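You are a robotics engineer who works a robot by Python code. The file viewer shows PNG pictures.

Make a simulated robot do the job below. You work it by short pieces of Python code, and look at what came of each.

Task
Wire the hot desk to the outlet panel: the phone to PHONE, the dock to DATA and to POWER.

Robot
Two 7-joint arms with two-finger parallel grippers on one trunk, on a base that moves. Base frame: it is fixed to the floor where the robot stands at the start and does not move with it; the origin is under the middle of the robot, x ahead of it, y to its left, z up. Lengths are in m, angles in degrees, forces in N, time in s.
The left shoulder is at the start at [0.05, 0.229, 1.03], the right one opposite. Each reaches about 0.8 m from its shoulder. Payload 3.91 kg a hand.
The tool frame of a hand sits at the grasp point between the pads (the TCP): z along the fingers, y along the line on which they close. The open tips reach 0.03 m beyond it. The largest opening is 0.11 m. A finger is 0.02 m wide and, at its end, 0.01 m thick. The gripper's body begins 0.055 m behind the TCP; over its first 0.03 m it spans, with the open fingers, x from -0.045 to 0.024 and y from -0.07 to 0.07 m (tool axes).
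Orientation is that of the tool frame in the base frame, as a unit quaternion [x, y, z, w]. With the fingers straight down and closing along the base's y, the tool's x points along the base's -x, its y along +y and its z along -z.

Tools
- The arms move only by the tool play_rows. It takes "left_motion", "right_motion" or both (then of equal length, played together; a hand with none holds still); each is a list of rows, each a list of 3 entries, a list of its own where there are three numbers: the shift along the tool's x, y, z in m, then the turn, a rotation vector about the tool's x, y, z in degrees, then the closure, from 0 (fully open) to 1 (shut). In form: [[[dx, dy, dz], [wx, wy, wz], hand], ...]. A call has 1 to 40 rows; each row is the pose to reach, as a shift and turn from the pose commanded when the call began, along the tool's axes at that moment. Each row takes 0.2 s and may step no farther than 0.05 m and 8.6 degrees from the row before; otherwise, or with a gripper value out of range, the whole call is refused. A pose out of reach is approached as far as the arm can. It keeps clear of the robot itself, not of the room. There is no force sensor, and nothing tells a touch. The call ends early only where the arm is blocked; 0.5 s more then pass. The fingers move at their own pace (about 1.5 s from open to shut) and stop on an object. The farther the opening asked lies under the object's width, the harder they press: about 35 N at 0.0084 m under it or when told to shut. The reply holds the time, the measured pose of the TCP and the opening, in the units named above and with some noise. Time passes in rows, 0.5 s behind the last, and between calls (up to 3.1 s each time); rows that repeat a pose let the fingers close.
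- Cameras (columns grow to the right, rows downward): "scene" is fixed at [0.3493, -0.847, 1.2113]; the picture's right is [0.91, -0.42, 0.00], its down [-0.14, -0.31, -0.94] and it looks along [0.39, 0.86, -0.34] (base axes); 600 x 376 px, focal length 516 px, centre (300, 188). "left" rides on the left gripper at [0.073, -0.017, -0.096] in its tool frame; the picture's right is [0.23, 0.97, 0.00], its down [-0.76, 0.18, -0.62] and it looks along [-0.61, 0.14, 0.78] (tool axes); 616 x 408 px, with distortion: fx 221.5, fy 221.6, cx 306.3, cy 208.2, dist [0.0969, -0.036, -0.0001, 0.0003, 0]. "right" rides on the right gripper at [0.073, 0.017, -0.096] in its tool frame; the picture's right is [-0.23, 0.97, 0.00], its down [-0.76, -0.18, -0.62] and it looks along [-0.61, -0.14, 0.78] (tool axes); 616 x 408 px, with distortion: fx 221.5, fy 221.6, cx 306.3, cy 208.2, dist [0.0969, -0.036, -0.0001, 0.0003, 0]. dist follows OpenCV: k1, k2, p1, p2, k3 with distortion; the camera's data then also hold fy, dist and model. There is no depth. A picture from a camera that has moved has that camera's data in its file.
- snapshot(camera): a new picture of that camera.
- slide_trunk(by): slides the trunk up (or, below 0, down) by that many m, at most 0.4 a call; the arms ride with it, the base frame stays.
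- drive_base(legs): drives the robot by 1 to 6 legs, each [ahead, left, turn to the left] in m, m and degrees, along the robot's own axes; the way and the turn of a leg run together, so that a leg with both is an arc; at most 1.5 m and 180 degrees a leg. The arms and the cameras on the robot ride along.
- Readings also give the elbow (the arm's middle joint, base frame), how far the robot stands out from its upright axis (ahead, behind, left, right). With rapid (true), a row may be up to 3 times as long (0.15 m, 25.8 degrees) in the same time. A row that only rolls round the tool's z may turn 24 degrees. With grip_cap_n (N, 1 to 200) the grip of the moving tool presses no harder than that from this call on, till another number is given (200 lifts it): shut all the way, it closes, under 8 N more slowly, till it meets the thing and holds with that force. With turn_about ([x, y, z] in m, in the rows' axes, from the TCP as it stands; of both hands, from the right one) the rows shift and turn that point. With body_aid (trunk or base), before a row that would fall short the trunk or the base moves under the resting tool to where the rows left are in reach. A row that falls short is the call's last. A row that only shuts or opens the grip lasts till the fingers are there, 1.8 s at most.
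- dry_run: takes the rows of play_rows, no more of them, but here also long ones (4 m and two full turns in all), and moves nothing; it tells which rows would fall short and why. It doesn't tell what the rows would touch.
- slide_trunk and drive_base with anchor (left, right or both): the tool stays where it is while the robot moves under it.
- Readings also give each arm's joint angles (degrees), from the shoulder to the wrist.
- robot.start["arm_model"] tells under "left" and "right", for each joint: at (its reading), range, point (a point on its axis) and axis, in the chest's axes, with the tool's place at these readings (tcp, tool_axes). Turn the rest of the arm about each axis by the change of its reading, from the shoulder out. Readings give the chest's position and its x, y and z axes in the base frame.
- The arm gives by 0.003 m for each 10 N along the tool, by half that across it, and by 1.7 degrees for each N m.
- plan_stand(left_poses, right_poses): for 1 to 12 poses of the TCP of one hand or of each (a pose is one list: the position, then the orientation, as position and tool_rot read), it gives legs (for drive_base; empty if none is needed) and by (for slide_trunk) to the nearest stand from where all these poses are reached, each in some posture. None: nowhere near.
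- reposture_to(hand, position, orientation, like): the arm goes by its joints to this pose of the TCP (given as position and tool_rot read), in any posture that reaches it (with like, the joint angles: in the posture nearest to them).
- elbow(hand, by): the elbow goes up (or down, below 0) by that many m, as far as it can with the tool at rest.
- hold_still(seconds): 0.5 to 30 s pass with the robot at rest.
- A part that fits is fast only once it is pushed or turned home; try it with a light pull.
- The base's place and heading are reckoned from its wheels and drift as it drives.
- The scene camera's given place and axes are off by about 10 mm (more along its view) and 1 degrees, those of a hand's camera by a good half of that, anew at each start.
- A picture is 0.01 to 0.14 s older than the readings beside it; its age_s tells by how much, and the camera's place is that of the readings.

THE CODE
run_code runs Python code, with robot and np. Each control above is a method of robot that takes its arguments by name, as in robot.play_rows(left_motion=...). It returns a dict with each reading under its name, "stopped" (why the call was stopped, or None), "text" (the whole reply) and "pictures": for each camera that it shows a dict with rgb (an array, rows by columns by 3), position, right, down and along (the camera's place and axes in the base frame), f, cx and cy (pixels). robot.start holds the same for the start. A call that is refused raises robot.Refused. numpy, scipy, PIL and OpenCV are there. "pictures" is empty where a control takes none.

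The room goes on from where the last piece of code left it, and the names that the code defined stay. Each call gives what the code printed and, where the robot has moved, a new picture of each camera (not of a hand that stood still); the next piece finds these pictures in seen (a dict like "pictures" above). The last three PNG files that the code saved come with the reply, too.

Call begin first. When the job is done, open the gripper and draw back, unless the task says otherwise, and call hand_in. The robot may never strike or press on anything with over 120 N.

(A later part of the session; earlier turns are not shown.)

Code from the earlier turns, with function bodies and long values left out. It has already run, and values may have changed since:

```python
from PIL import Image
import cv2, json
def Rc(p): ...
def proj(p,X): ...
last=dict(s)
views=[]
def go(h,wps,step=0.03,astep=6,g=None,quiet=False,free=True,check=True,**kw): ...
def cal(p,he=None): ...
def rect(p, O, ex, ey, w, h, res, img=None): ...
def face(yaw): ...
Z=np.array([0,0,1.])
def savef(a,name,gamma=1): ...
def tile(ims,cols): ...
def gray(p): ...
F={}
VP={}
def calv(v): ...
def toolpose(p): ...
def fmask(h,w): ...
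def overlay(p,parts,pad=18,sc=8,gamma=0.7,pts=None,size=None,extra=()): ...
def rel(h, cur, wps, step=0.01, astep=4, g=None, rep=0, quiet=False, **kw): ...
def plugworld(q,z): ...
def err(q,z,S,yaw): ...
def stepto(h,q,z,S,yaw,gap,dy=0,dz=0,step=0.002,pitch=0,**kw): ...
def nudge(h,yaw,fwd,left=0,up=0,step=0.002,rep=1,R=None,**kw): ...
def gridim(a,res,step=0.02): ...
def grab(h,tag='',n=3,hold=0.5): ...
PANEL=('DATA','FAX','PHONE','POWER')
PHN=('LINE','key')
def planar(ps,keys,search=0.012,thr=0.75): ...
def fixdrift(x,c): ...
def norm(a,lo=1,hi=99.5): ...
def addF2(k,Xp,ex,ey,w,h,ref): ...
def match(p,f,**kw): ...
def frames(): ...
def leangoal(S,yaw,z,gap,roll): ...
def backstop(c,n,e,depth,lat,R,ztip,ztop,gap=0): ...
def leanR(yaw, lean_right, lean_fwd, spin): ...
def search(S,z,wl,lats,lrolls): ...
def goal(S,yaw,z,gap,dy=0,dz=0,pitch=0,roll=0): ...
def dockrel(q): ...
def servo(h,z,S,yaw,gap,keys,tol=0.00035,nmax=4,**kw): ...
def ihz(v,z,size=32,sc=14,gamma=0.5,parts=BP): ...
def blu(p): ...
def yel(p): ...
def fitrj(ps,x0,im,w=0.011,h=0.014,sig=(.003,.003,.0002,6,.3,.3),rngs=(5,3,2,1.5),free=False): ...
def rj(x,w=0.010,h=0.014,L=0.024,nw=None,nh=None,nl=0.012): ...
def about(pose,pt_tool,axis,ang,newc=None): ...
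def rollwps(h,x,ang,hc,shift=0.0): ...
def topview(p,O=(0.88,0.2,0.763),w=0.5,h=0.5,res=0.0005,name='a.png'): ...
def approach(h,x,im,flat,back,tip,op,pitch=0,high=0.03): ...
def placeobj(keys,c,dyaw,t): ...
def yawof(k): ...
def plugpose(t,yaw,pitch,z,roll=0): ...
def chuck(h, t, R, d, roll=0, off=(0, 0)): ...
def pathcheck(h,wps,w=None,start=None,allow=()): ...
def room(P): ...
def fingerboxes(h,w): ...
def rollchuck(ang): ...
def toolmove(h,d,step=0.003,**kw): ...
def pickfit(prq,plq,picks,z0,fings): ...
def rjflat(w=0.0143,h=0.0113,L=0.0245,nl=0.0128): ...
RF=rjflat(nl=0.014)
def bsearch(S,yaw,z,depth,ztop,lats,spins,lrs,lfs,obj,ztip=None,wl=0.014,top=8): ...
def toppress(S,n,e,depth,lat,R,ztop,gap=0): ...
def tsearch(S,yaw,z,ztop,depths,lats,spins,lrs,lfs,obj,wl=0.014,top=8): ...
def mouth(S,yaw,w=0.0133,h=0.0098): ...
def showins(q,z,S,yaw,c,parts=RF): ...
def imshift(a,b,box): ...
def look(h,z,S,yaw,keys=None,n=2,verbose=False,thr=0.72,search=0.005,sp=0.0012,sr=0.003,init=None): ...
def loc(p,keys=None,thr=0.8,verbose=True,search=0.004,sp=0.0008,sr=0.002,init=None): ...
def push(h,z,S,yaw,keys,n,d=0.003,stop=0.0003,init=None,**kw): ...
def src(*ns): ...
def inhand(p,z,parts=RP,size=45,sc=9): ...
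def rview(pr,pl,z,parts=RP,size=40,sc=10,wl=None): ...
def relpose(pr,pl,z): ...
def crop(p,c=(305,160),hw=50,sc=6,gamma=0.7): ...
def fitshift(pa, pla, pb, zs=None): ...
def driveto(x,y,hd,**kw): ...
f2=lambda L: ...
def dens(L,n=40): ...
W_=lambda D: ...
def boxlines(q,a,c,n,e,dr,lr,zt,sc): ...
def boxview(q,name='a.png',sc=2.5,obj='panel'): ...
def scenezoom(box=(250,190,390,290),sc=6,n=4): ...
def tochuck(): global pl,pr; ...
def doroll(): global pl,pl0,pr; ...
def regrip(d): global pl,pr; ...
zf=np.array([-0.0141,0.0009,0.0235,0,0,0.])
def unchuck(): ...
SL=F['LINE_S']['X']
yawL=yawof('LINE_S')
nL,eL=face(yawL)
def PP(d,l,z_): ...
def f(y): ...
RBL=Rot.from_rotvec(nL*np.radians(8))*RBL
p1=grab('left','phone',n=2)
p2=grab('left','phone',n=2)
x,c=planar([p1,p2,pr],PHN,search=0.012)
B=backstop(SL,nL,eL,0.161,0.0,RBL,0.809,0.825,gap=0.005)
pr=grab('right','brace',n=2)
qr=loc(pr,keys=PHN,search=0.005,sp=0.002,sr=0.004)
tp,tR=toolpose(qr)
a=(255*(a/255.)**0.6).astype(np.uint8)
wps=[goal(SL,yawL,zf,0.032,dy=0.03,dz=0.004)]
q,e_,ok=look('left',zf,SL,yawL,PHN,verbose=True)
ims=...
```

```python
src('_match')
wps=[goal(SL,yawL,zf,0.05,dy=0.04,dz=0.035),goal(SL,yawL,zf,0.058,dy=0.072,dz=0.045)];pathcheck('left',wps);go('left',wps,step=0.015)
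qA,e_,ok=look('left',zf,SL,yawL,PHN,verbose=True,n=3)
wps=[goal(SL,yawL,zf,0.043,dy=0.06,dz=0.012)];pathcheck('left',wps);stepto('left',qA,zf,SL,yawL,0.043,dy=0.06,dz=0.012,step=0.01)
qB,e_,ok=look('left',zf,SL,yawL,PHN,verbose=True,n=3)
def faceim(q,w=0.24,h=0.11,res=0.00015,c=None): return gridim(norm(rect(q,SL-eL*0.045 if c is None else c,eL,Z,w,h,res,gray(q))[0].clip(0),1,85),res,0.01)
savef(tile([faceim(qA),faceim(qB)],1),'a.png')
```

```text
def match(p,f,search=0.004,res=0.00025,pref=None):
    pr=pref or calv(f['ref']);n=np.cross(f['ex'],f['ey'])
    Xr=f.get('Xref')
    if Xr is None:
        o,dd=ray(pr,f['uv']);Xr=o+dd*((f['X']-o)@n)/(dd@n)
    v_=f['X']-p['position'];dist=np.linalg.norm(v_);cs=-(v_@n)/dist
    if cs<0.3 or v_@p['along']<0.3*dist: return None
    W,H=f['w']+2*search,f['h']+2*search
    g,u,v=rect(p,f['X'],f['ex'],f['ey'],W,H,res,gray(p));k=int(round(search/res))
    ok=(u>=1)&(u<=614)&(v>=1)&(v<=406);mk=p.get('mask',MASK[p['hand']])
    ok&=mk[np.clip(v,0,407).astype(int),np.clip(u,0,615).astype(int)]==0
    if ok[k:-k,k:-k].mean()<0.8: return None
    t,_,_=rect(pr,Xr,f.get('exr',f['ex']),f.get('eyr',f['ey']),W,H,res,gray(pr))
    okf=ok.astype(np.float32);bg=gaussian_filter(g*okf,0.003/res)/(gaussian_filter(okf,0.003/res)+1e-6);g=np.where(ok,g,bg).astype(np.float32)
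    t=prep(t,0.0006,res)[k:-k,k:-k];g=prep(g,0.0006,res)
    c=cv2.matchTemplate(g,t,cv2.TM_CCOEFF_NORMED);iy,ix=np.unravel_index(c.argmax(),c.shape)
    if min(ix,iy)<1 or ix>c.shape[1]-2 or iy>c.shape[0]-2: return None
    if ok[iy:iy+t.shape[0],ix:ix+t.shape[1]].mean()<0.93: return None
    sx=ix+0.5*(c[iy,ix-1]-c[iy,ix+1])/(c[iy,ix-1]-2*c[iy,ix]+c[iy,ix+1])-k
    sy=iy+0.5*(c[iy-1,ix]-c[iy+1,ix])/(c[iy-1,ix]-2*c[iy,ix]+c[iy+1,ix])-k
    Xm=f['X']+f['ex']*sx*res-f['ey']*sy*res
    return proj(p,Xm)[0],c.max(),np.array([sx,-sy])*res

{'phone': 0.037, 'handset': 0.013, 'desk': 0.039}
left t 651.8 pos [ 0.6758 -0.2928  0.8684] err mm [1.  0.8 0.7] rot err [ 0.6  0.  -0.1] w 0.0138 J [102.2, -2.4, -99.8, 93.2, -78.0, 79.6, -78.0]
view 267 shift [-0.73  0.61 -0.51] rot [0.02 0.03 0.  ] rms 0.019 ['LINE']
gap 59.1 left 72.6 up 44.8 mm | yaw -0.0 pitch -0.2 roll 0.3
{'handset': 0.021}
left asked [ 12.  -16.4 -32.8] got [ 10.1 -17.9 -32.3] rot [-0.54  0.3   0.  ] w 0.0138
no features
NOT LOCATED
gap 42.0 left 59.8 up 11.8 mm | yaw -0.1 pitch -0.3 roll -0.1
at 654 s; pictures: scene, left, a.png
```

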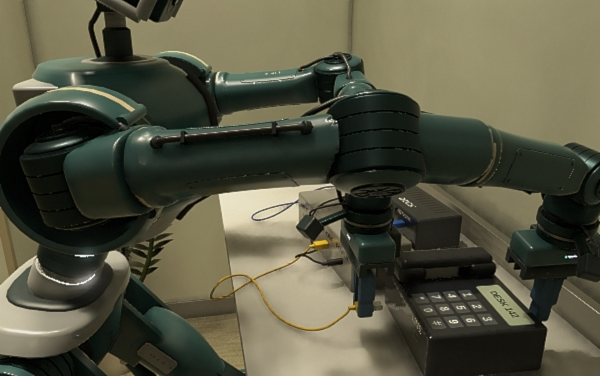

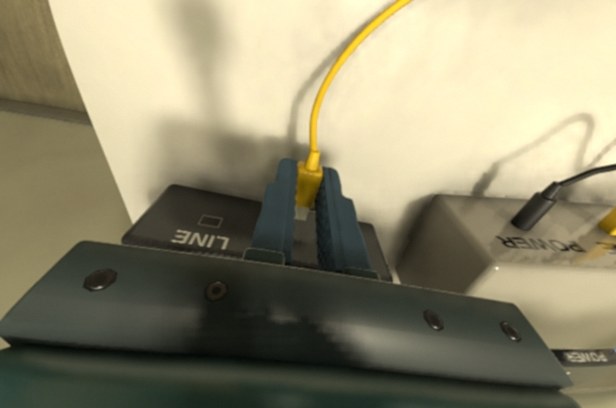

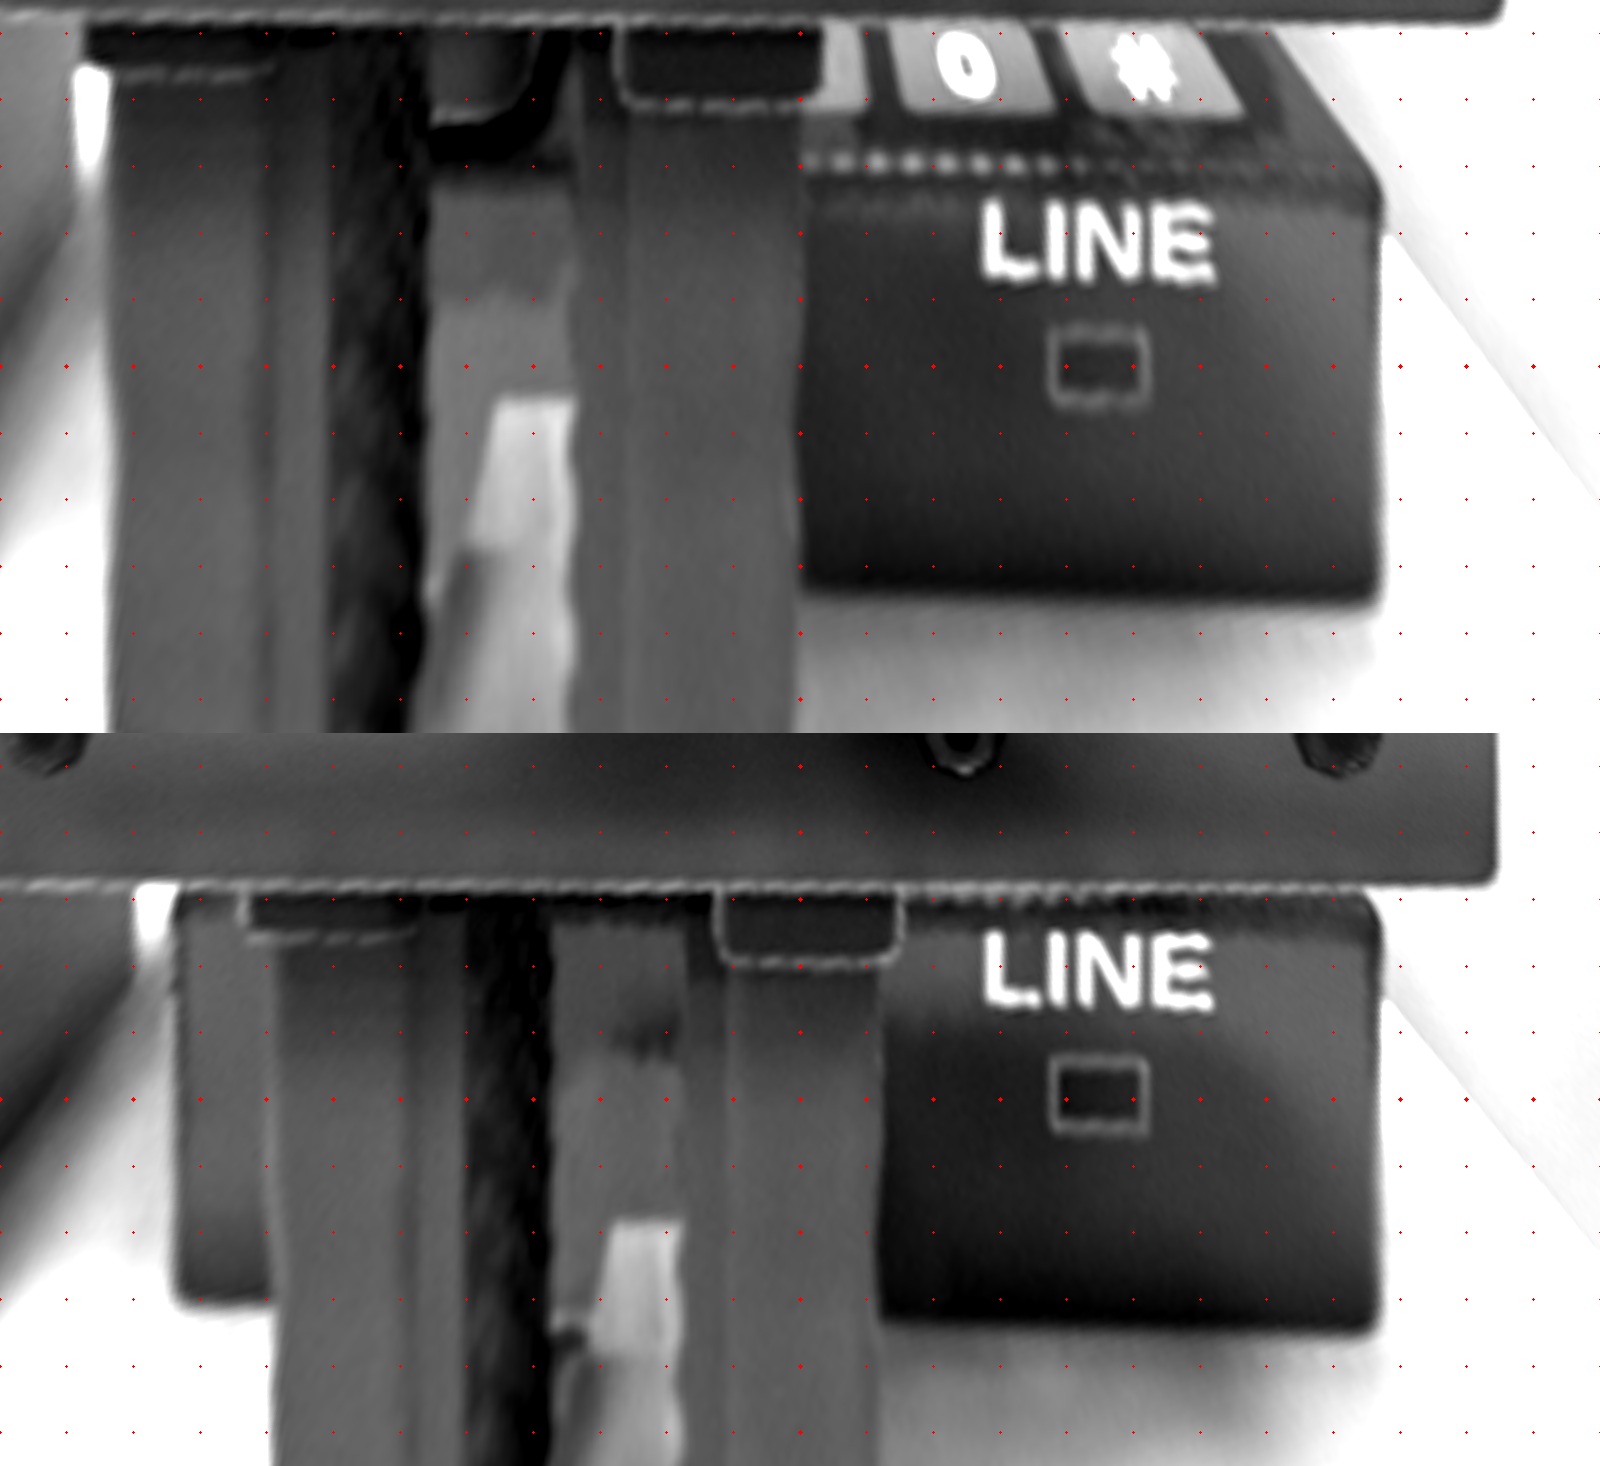

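```python
yawL=-16.7;nL,eL=face(yawL);F['LINE_S']['ex']=eL.copy()
addF2('LINEf',SL.copy(),eL,Z.copy(),0.021,0.017,267)
addF2('LINEl',SL+Z*0.018,eL,Z.copy(),0.04,0.012,267)
qB=loc(views[268],keys=('LINEf','LINEl'),search=0.004,sp=0.001,sr=0.002,thr=0.6)
addF2('LINEbr',SL+eL*0.039-Z*0.031,eL,Z.copy(),0.024,0.022,268)
addF2('LINEbl',SL-eL*0.1385-Z*0.032,eL,Z.copy(),0.016,0.018,268)
addF2('LINEe',SL+eL*0.0135+Z*0.016,eL,Z.copy(),0.012,0.014,268)
for i in (261,263,266,267,268):
    q_=loc(views[i],keys=('LINE',),search=0.005,sp=0.003,sr=0.002,thr=0.7) if i not in (267,268) else None
    if i==267:
        sv=VP[267].copy();loc(views[i],keys=('LINE',),search=0.005,sp=0.003,sr=0.002,thr=0.7);VP[267]=sv
    q_=calv(i)
    print('    ',{k:(round(float(m[1]),2),(m[2]*1e3).round(1).tolist()) for k in F if k.startswith('LINE') for m in [match(q_,F[k])] if m is not None})
```

```text
no features
view 261 shift [ 0.22  0.97 -1.77] rot [0.   0.03 0.  ] rms 0.038 ['LINEbr', 'LINEbl']
     {'LINEbr': (0.98, [0.0, 0.0]), 'LINEbl': (0.98, [-0.1, 0.0])}
view 263 shift [ 0.72  1.79 -0.92] rot [-0.    0.02  0.01] rms 0.027 ['LINEbr', 'LINEbl']
     {'LINEbr': (0.98, [0.0, -0.0]), 'LINEbl': (0.99, [-0.0, 0.0])}
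view 266 shift [-1.24  1.52 -1.08] rot [ 0.03  0.02 -0.05] rms 0.037 ['LINEbr', 'LINEbl']
     {'LINEbr': (0.93, [-0.0, 0.1]), 'LINEbl': (0.99, [-0.1, -0.1])}
view 267 shift [-0.9   0.75 -0.21] rot [-0.01  0.    0.04] rms 0.179 ['LINE', 'LINEf', 'LINEbr', 'LINEe']
     {'LINE': (0.96, [0.0, 0.0]), 'LINEf': (1.0, [0.0, -0.0]), 'LINEbr': (0.99, [0.3, -0.8]), 'LINEe': (0.96, [0.1, -0.6])}
     {'LINEbr': (1.0, [-0.0, 0.0]), 'LINEe': (1.0, [0.0, -0.0])}
at 654 s; pictures: none, as the robot has not moved
```

```python
q_=cal(views[268]);print(268 in VP,qB['id'],proj(q_,SL),views[268]['w'])
for k in ('LINE','LINEf','LINEl','LINEt'):
    print(k,[match(q_,F[k],search=s_) for s_ in (0.002,0.004,0.006)])
a=views[268]['rgb'].copy();a[views[268]['mask']>0]//=2;a[...,0][views[268]['mask']>0]+=60
savef(cv2.resize(a[130:300,100:420],None,fx=4,fy=4,interpolation=cv2.INTER_NEAREST),'a.png')
```

```text
False 268 [[210.3636 220.0717]] 0.0138
LINE [None, None, None]
LINEf [None, None, None]
LINEl [None, None, None]
LINEt [None, None, None]
at 654 s; pictures: a.png
```

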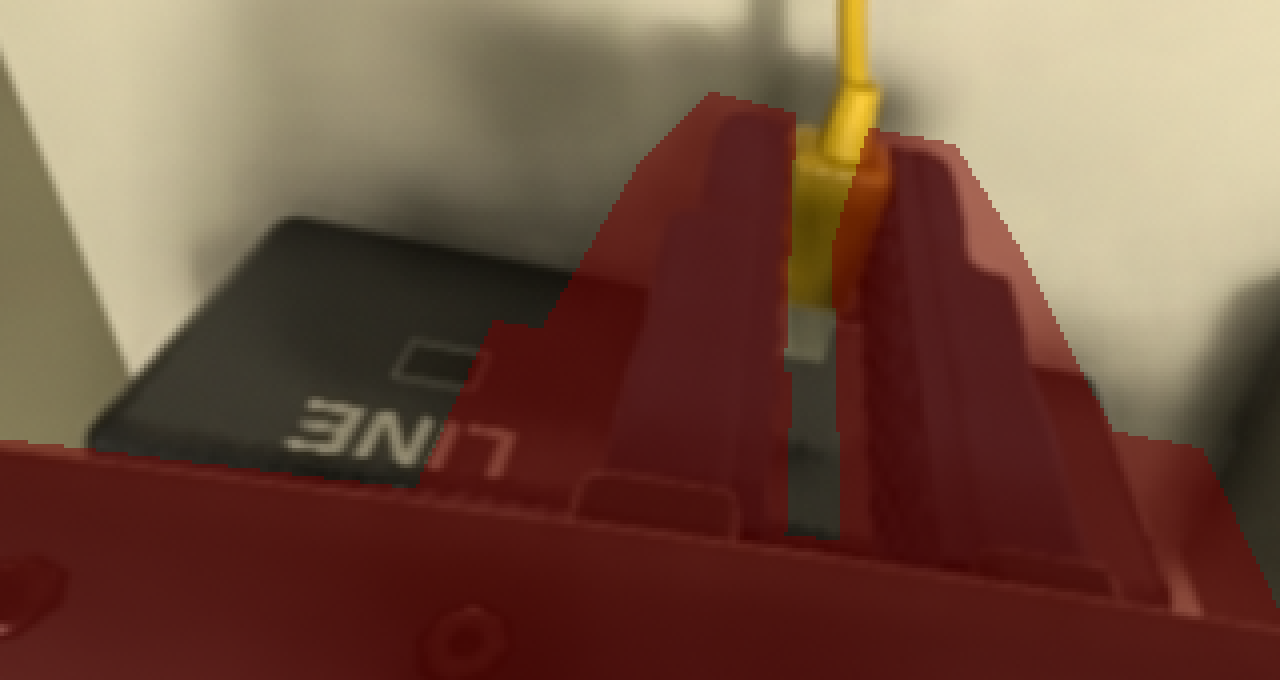

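```python
_fmask0=fmask
def fmask(h,w):
    if h!='left' or abs(w-0.0138)>0.0012: return _fmask0(h,w)
    m=np.zeros((408,616),np.uint8)
    cv2.fillPoly(m,[np.array([(0,330),(78,237),(300,264),(512,299),(615,400),(615,407),(0,407)])],1)
    cv2.fillPoly(m,[np.array([(276,156),(300,158),(304,148),(323,150),(324,164),(339,167),(344,194),(354,198),(376,268),(382,271),(384,290),(240,270),(242,247),(247,245),(264,181),(273,180)])],1)
    return m
qB=loc(views[268],keys=('LINEf','LINEl'),search=0.004,sp=0.001,sr=0.002,thr=0.6)
addF2('LINEbr',SL+eL*0.039-Z*0.031,eL,Z.copy(),0.024,0.022,268)
addF2('LINEbl',SL-eL*0.1385-Z*0.032,eL,Z.copy(),0.016,0.018,268)
addF2('LINEe',SL+eL*0.0135+Z*0.016,eL,Z.copy(),0.012,0.014,268)
for i in (261,263,266):
    q_=loc(views[i],keys=('LINE',),search=0.005,sp=0.003,sr=0.002,thr=0.7)
    print('    ',{k:(round(float(m[1]),2),(m[2]*1e3).round(1).tolist()) for k in F if k.startswith('LINE') for m in [match(q_,F[k])] if m is not None})
wps=[goal(SL,yawL,zf,0.036,dy=0.015,dz=0.006),goal(SL,yawL,zf,0.024,dy=0.0,dz=0.0)];pathcheck('left',wps)
rel('left',toolpose(qB),wps,step=0.008,rep=1)
q,e_,ok=look('left',zf,SL,yawL,PHN,verbose=True,n=3,sp=0.002)
t,R=plugworld(q,zf);savef(overlay(q,[t+R.apply(P) for P in RF],size=50,sc=9,gamma=0.45,extra=[mouth(SL,yawL)]),'a.png')
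savef(faceim(q),'b.png')
```

```text
view 268 shift [-0.33  0.28 -0.27] rot [0.01 0.02 0.  ] rms 0.039 ['LINEf', 'LINEl']
view 261 shift [-0.64  0.74 -1.15] rot [0.02 0.04 0.05] rms 0.228 ['LINE', 'LINEf', 'LINEbr', 'LINEbl', 'LINEe']
     {'LINE': (0.93, [-0.1, -0.0]), 'LINEf': (0.94, [-0.1, -0.1]), 'LINEbr': (0.98, [0.6, 0.3]), 'LINEbl': (0.99, [0.0, 0.2]), 'LINEe': (0.93, [0.0, -0.1])}
view 263 shift [-0.09  1.47 -0.89] rot [ 0.05 -0.01  0.05] rms 0.248 ['LINEbr', 'LINEbl', 'LINEe']
     {'LINEbr': (0.98, [0.5, -0.0]), 'LINEbl': (0.99, [0.0, 0.1]), 'LINEe': (0.97, [-0.2, 0.0])}
view 266 shift [-1.94  1.   -1.32] rot [ 0.15 -0.02  0.02] rms 0.238 ['LINEbr', 'LINEbl', 'LINEe']
     {'LINEbr': (0.93, [0.3, -0.0]), 'LINEbl': (0.99, [0.0, -0.0]), 'LINEe': (0.98, [-0.2, 0.1])}
{'handset': 0.013, 'desk': 0.039}
{'phone': 0.028, 'handset': 0.011, 'desk': 0.033}
left asked [  1.2 -62.3 -11.6] got [  1.6 -62.1 -13. ] rot [-0.18 -0.44 -0.47] w 0.0138
view 269 shift [-0.2   1.83 -0.35] rot [ 0.03  0.   -0.08] rms 0.032 ['LINEbr', 'LINEbl']
gap 24.0 left 1.2 up 0.4 mm | yaw 0.1 pitch 0.2 roll -0.2
at 657 s; pictures: scene, left, a.png, b.png
```

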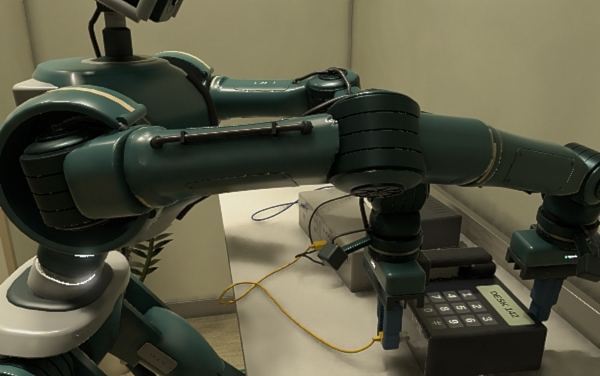

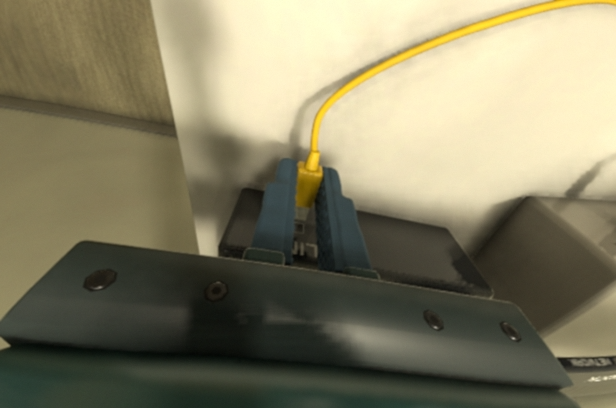

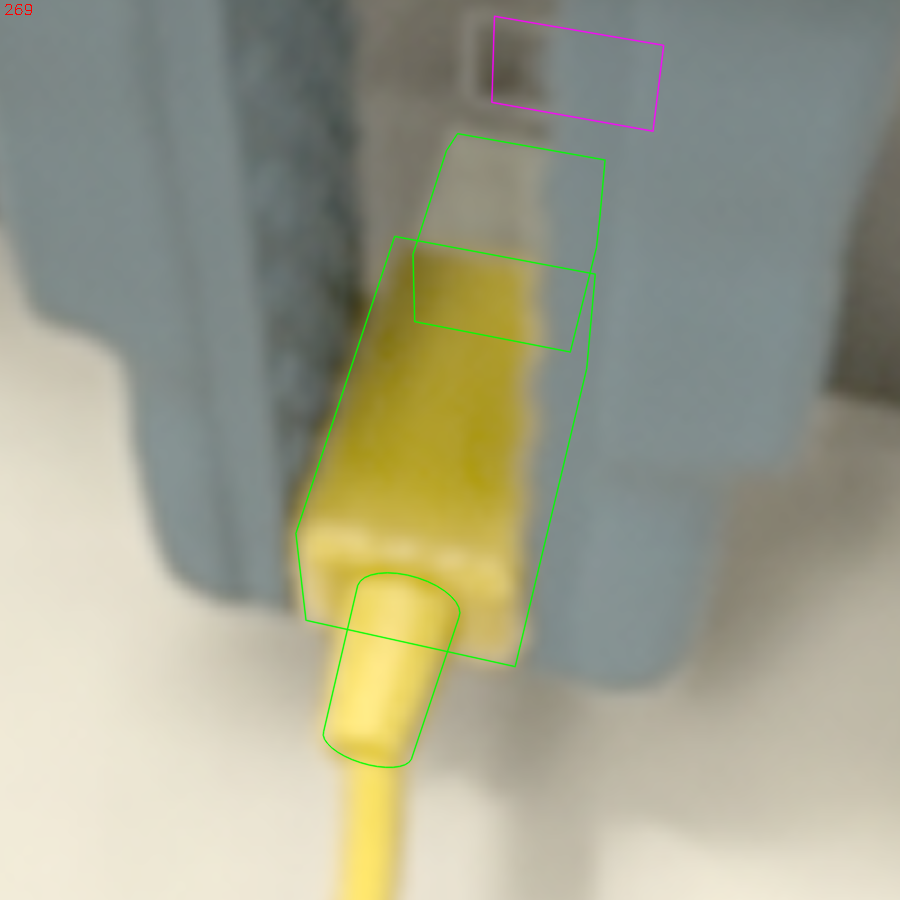

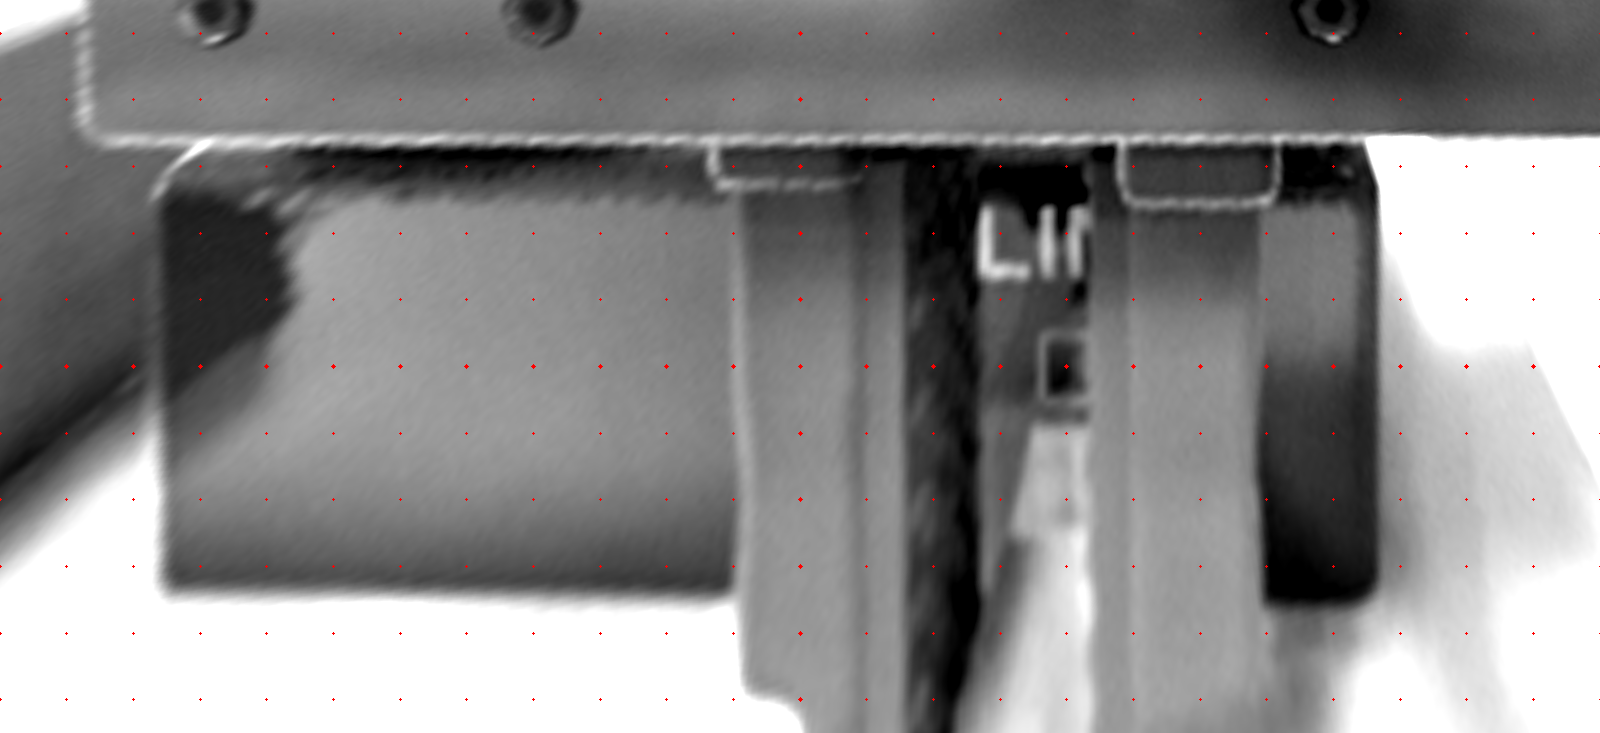

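```python
VP[269]=VP[269].copy();VP[269][:3]+=Rc(views[269]).T@(eL*0.00155);q=calv(269);err(q,zf,SL,yawL)
addF2('LINEbr',SL+eL*0.0405-Z*0.031,eL,Z.copy(),0.02,0.022,269)
addF2('LINEbl',SL-eL*0.136-Z*0.031,eL,Z.copy(),0.024,0.022,269)
KL=('LINEb',)
nudge('right',yawL,-0.0045)
pr=grab('right','brace',n=2);qr=loc(pr,keys=('key',),search=0.005,sp=0.002,sr=0.004)
tp,tR=toolpose(qr);print('tcp depth',(tp-SL)@face(-16.03)[0],'lat',(tp-SL)@eL,'z',tp[2])
stepto('left',q,zf,SL,yawL,0.0175,step=0.003)
q,e_,ok=look('left',zf,SL,yawL,KL,verbose=True,n=3,sp=0.002)
def sockim(q): return gridim(norm(rect(q,SL+Z*0.008,eL,Z,0.05,0.05,0.0001,gray(q))[0].clip(0),1,90),0.0001,0.004)
savef(np.hstack([sockim(calv(268)),sockim(calv(269)),sockim(q)]),'a.png')
savef(np.hstack([crop(views[265],(320,170),50,6,0.5),crop(pr,(320,170),50,6,0.5)]),'b.png')
```

```text
gap 24.0 left -0.4 up 0.4 mm | yaw 0.1 pitch 0.2 roll -0.2
right asked [-4.3  1.3  0. ] got [-3.5  1.5 -0.8] rot [0. 0. 0.] w 0.0
view 270 shift [ 0.82  1.09 -1.24] rot [ 0.01 -0.   -0.05] rms 0.155 ['key00', 'key01', 'key11', 'key12', 'key13', 'key21', 'key22', 'key23']
tcp depth 0.17270728186056383 lat 0.002627752760907173 z 0.8393939377751243
left asked [ 6.4 -1.6 -0.4] got [ 6.9 -1.8  0.5] rot [ 0.42 -0.29 -0.47] w 0.0138
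view 271 shift [-0.83  0.71 -0.63] rot [ 0.01  0.02 -0.03] rms 0.016 ['LINEbr', 'LINEbl']
gap 17.1 left -0.7 up 0.6 mm | yaw -0.5 pitch 0.2 roll 0.3
at 660 s; pictures: scene, right, left, a.png, b.png
```

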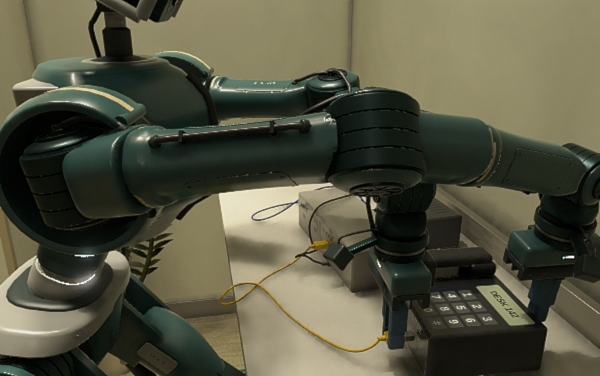

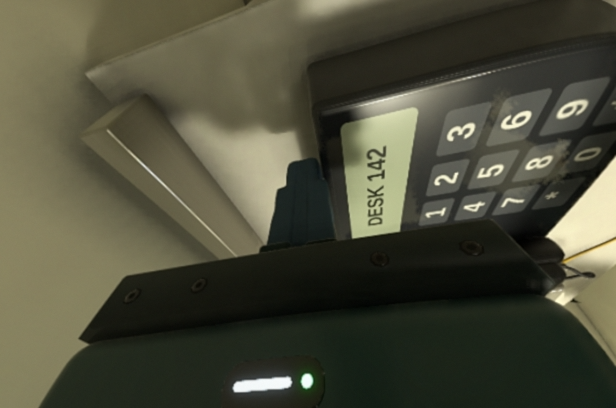

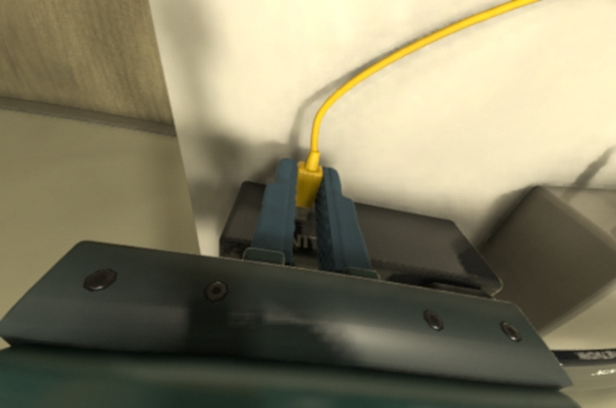

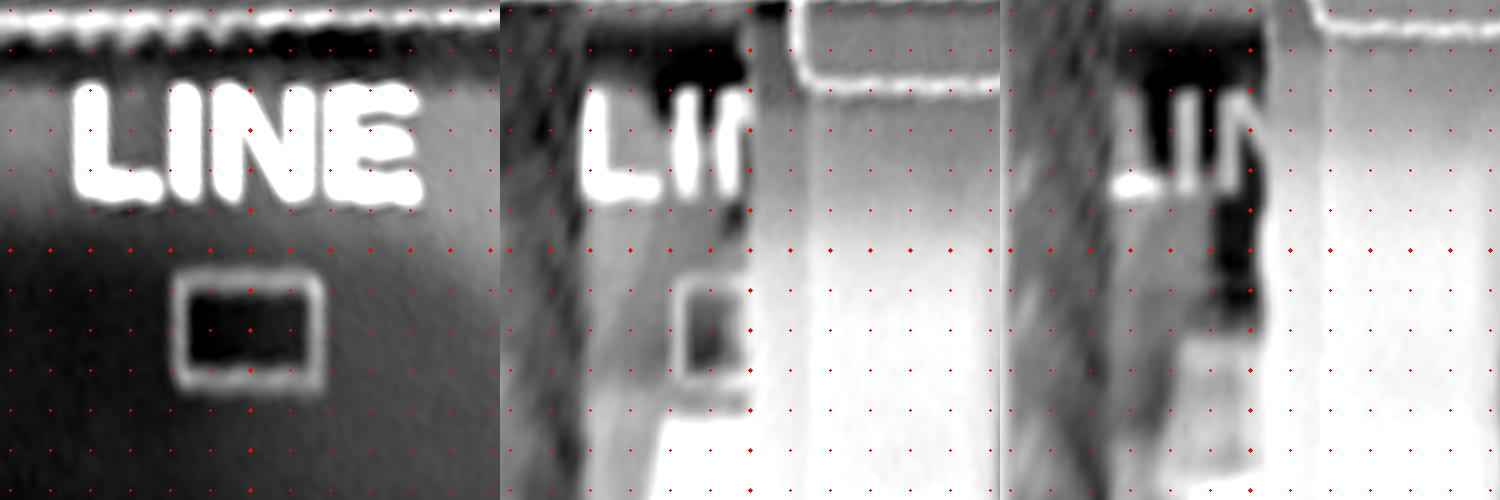

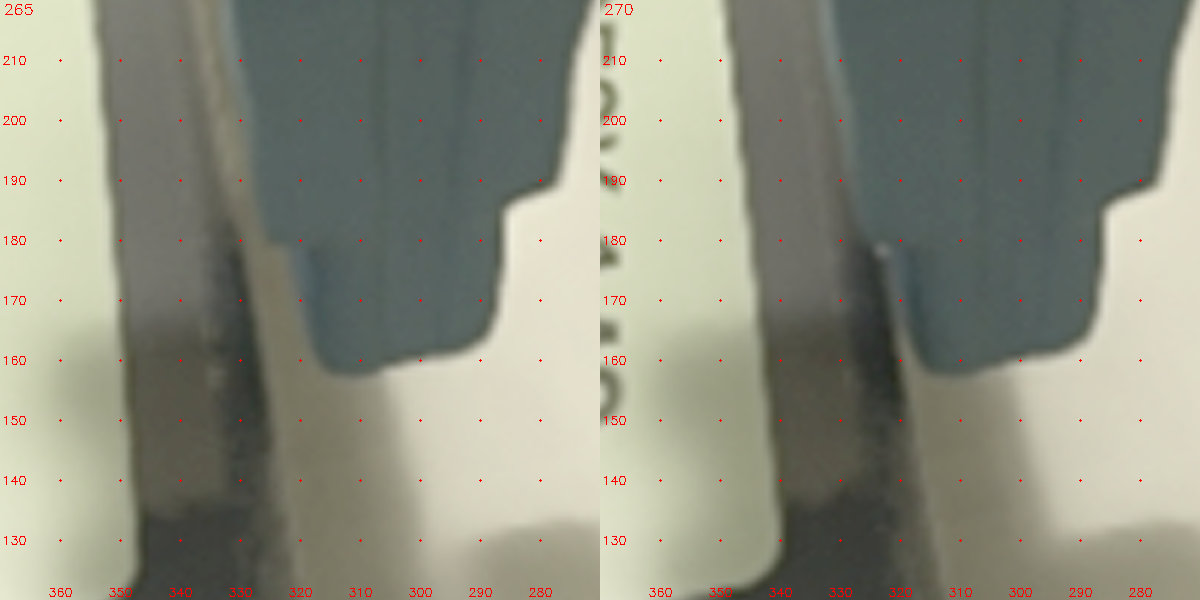

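```python
q,e_=servo('left',zf,SL,yawL,0.0155,KL,sp=0.002,tol=0.0004)
s0=sockim(q)
q,e_=push('left',zf,SL,yawL,KL,3,d=0.0025,init=VP[q['id']],sp=0.003,sr=0.004)
pr=grab('right','brace',n=2,hold=0)
savef(np.hstack([s0,sockim(q),crop(pr,(320,170),50,5,0.5)]),'a.png')
savef(scenezoom((340,280,470,376),7),'b.png')
```

```text
gap 17.0 left -0.7 up 0.7 mm | yaw -0.5 pitch 0.3 roll 0.2
gap 15.7 left 0.0 up -0.7 mm | yaw -0.4 pitch 0.3 roll 0.4
gap 15.9 left 0.0 up -0.6 mm | yaw -0.4 pitch 0.3 roll 0.4
gap 14.9 left -0.1 up 0.5 mm | yaw -0.4 pitch 0.2 roll 0.3
gap 15.8 left 0.1 up 0.5 mm | yaw -0.4 pitch 0.2 roll 0.3
pushed 2.5 gap 13.3 left -0.2 up 0.5 mm | yaw -0.4 pitch 0.2 roll 0.3
      shift [-0.9  0.  -0.9] [-0.    0.02 -0.07]
pushed 5.0 gap 11.7 left 0.5 up 0.0 mm | yaw -0.5 pitch 0.1 roll 0.3
      shift [-0.8  0.5 -0.8] [ 0.01  0.02 -0.13]
pushed 7.5 gap 10.0 left 0.0 up -0.3 mm | yaw -0.4 pitch -0.1 roll 0.4
      shift [-1.9  0.6 -1. ] [-0.    0.02 -0.05]
at 668 s; pictures: scene, left, a.png, b.png
```

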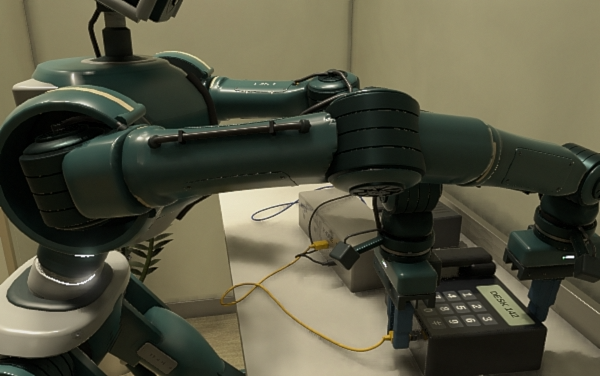

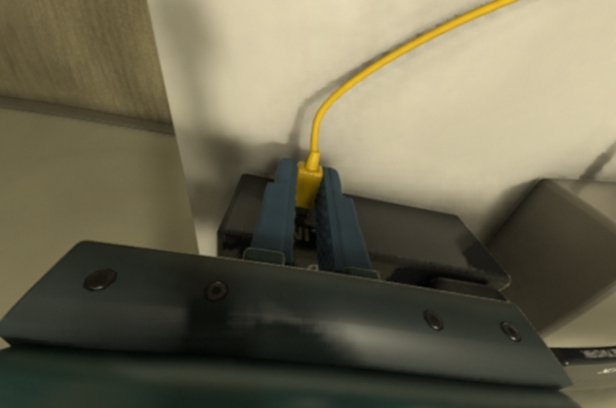

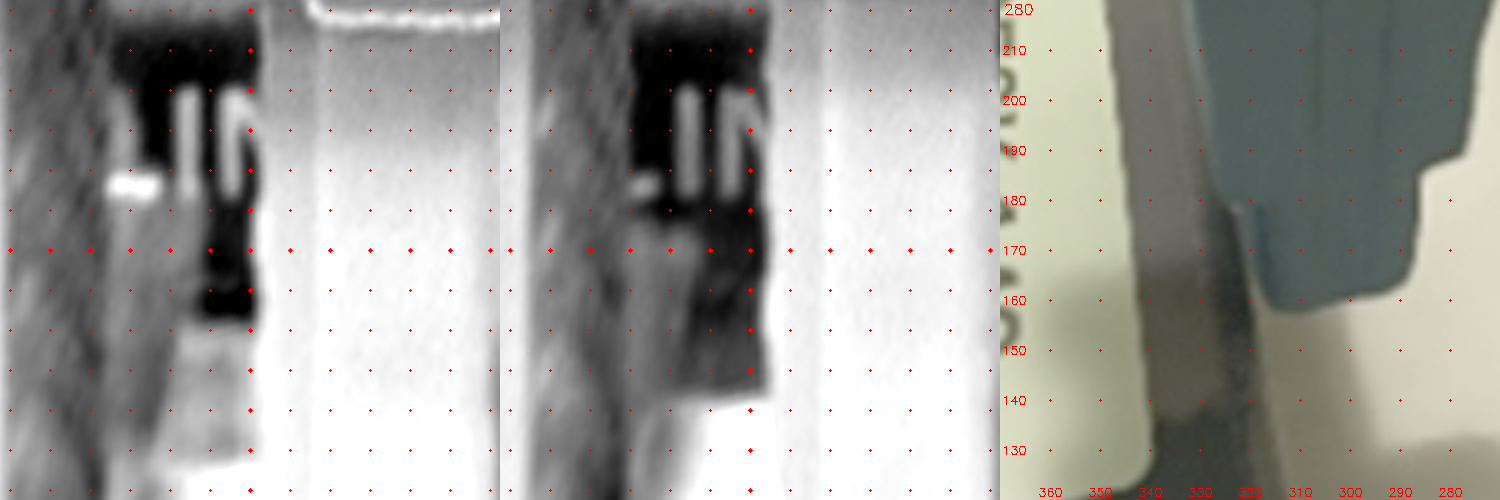

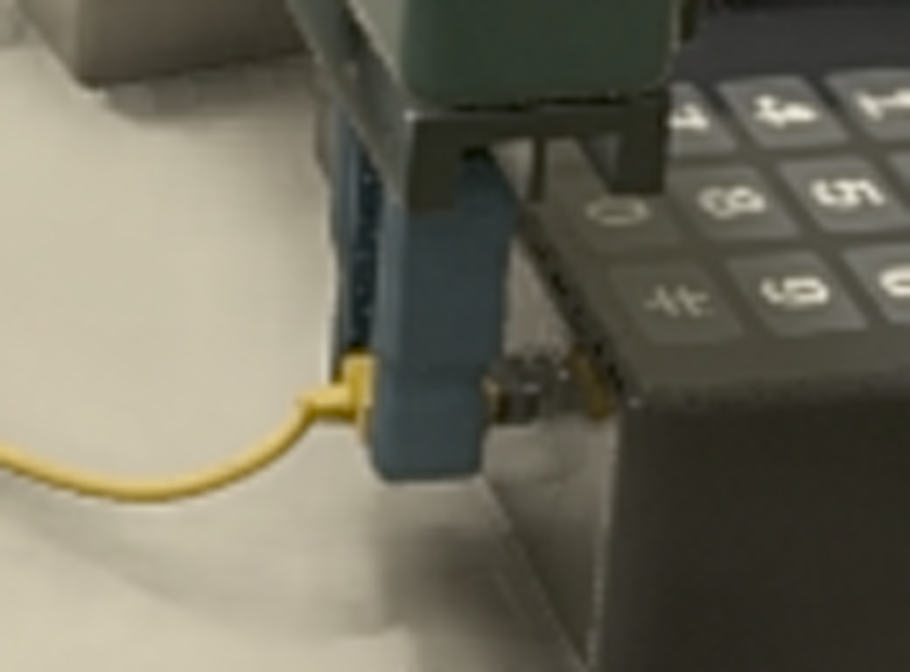

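```python
q,e_=push('left',zf,SL,yawL,KL,3,d=0.0025,init=VP[q['id']],sp=0.004,sr=0.005)
print(e_)
if e_[0]<0.0065:
    q,e_=push('left',zf,SL,yawL,KL,3,d=0.0025,init=VP[q['id']],sp=0.004,sr=0.005,stop=0.0008)
pr=grab('right','brace',n=2,hold=0)
savef(np.hstack([sockim(q),inhand(q,zf,RF,50,5),crop(pr,(320,170),50,5,0.5)]),'a.png')
savef(scenezoom((340,280,470,376),7),'b.png')
```

```text
pushed 2.5 gap 9.5 left 0.2 up -0.0 mm | yaw -0.9 pitch -0.1 roll 0.2
      shift [-3.4  1.6 -1.1] [ 0.01  0.02 -0.45]
pushed 5.0 gap 7.3 left 0.3 up -0.1 mm | yaw -1.0 pitch -0.1 roll 0.2
      shift [-1.7  2.2 -0.7] [ 0.02  0.01 -0.57]
pushed 7.5 gap 6.4 left 0.3 up -0.2 mm | yaw -1.2 pitch -0.2 roll 0.3
      shift [-2.2  2.3 -0.6] [ 0.02  0.01 -0.65]
[ 0.0064  0.0003 -0.0002]
pushed 2.5 gap 6.0 left 0.2 up -0.1 mm | yaw -1.3 pitch -0.3 roll 0.3
      shift [-4.   3.8 -1.5] [ 0.02  0.02 -0.68]
pushed 5.0 gap 5.2 left 0.1 up -0.2 mm | yaw -1.2 pitch -0.6 roll 0.3
      shift [-3.9  4.1  0.1] [ 0.04 -0.   -0.72]
pushed 7.5 gap 2.1 left 0.2 up 0.0 mm | yaw -1.2 pitch -0.6 roll 0.2
      shift [-5.6  3.6 -0. ] [ 0.03  0.   -0.84]
at 675 s; pictures: scene, left, a.png, b.png
```

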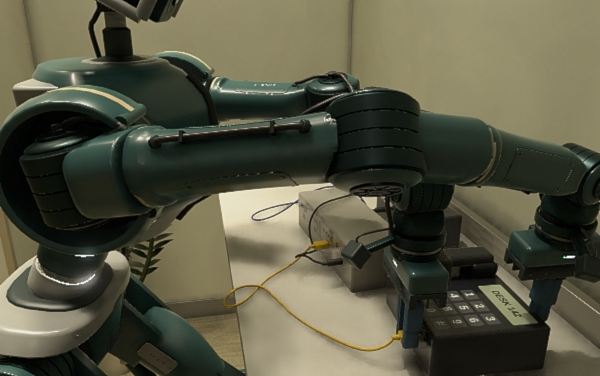

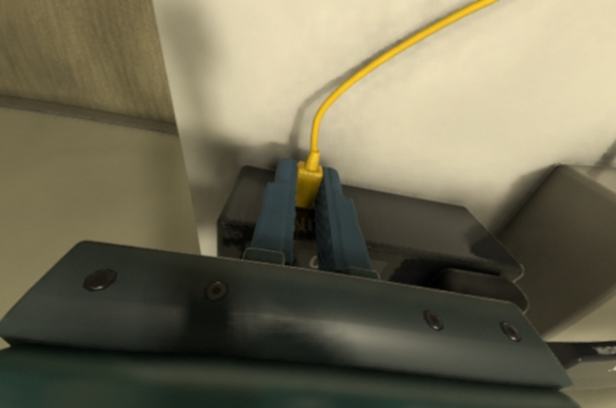

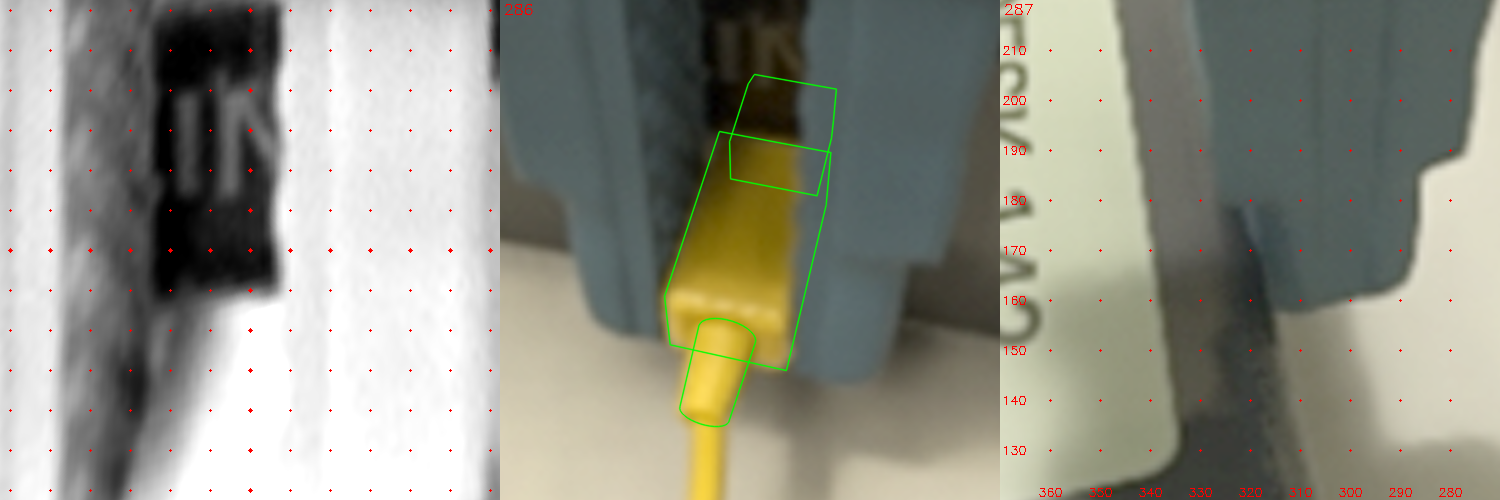

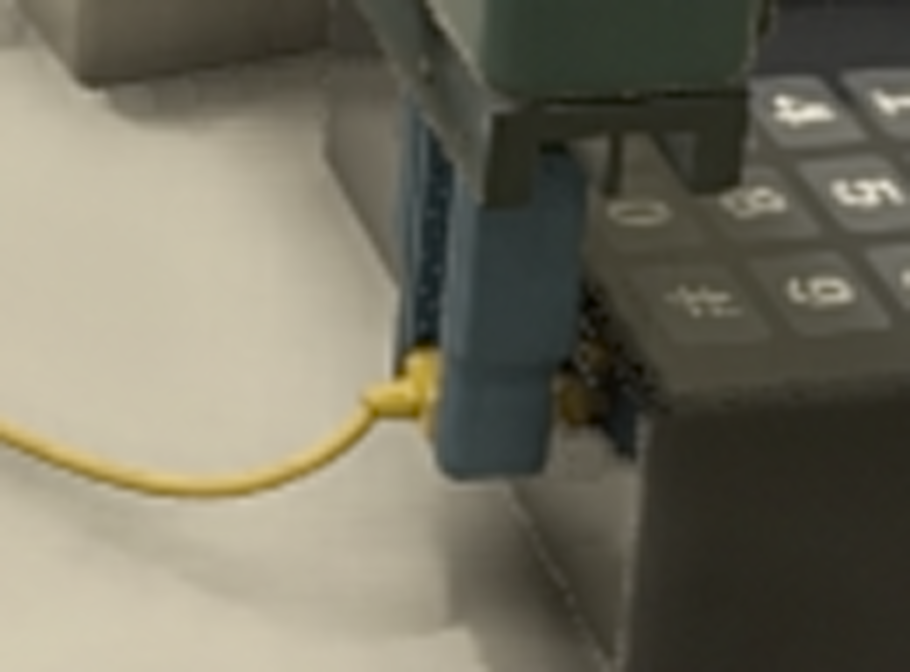

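```python
for i in range(3):
    g0=e_[0]
    q,e_=push('left',zf,SL,yawL,KL,1,d=0.002,init=VP[q['id']],sp=0.008,sr=0.008,stop=-1)
    if g0-e_[0]<0.0004: break
pr=grab('right','brace',n=2,hold=0)
savef(np.hstack([sockim(q),inhand(q,zf,RF,50,5),crop(pr,(320,170),50,5,0.5)]),'a.png')
savef(scenezoom((340,280,470,376),7),'b.png')
```

```text
pushed 2.0 gap 1.1 left 0.1 up -0.1 mm | yaw -1.2 pitch -0.5 roll 0.3
      shift [-5.1  5.2 -0.8] [ 0.01  0.02 -0.95]
pushed 2.0 gap 1.2 left 0.2 up 0.2 mm | yaw -1.3 pitch -0.6 roll 0.2
      shift [-4.7  5.2 -0.8] [ 0.01  0.02 -0.96]
at 677 s; pictures: scene, a.png, b.png
```

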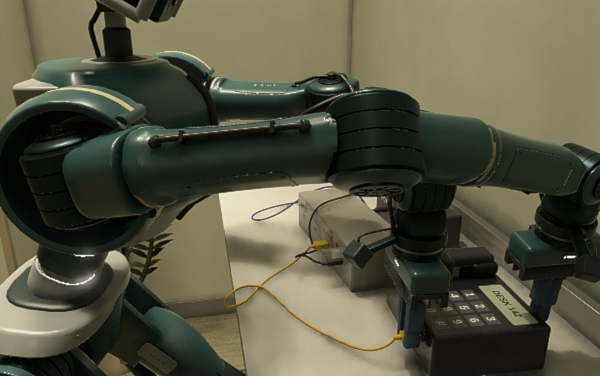

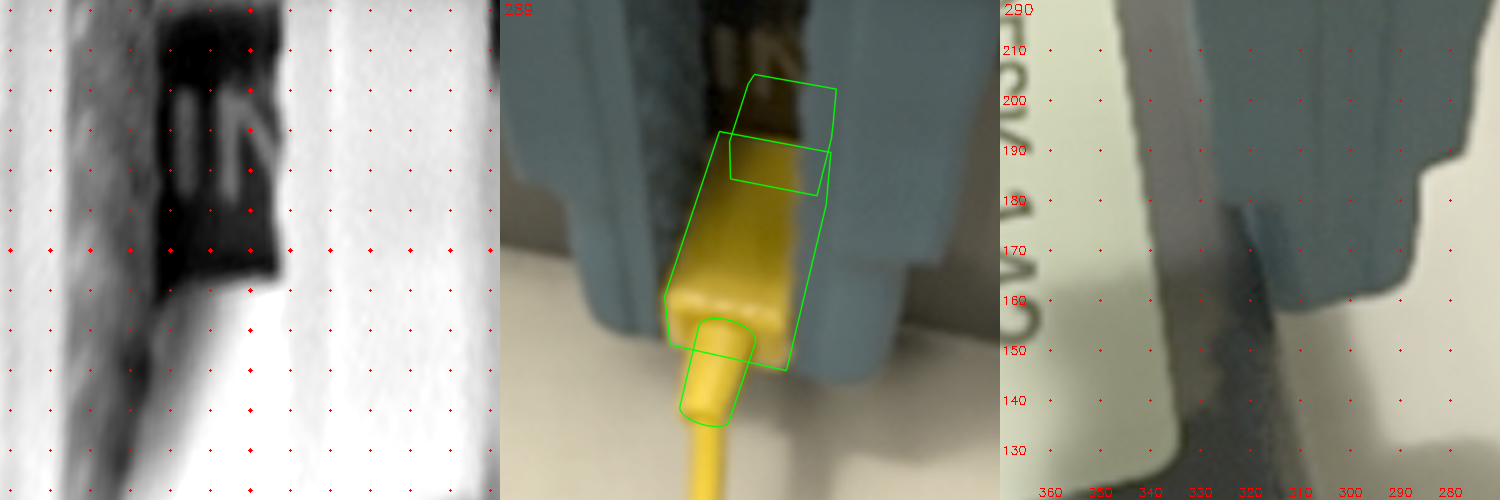

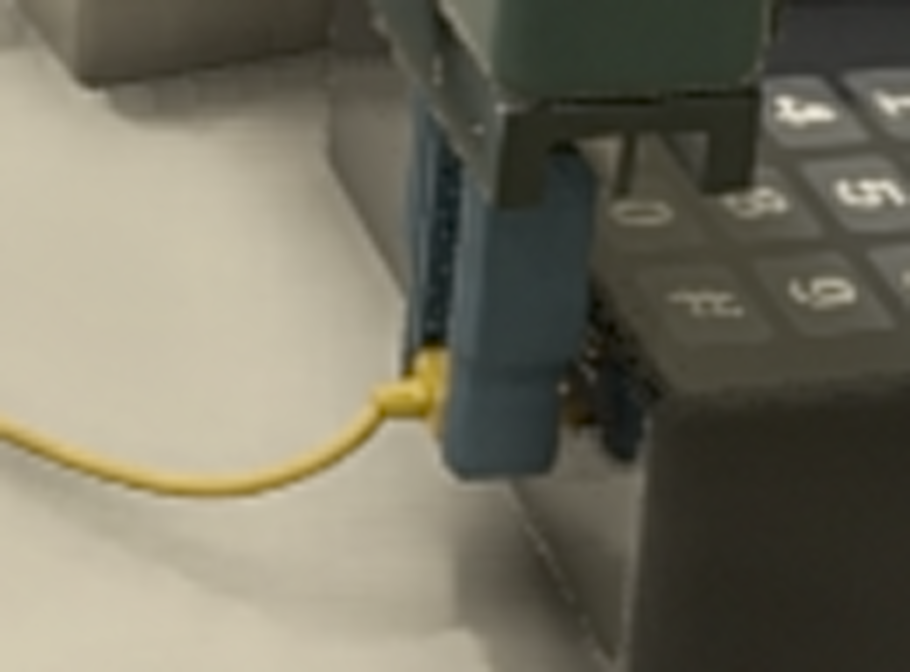

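```python
for d in (-0.005,-0.004,-0.003,-0.002):
    q,e_=push('left',zf,SL,yawL,KL,1,d=d,init=VP[q['id']],sp=0.008,sr=0.008,stop=-1)
    if e_[0]>0.002: break
pr=grab('right','brace',n=2,hold=0)
savef(np.hstack([sockim(q),inhand(q,zf,RF,50,5),crop(pr,(320,170),50,5,0.5)]),'a.png')
savef(scenezoom((340,280,470,376),7),'b.png')
```

```text
pushed -5.0 gap 0.9 left 0.0 up 0.0 mm | yaw -0.9 pitch -0.5 roll 0.2
      shift [-4.1  3.5  0.3] [ 0.02 -0.01 -0.6 ]
pushed -4.0 gap 0.9 left -0.1 up -0.3 mm | yaw -0.3 pitch 0.2 roll 0.3
      shift [-4.4  0.3 -1.7] [-0.01  0.02 -0.16]
pushed -3.0 gap 1.0 left 0.0 up -0.0 mm | yaw -0.0 pitch 0.3 roll 0.3
      shift [-2.5  0.1 -0.4] [-0.01  0.01 -0.06]
pushed -2.0 gap 1.1 left 0.2 up 0.0 mm | yaw 0.3 pitch 0.3 roll 0.2
      shift [-1.1 -0.3 -0.7] [-0.02  0.02  0.36]
at 682 s; pictures: scene, left, a.png, b.png
```

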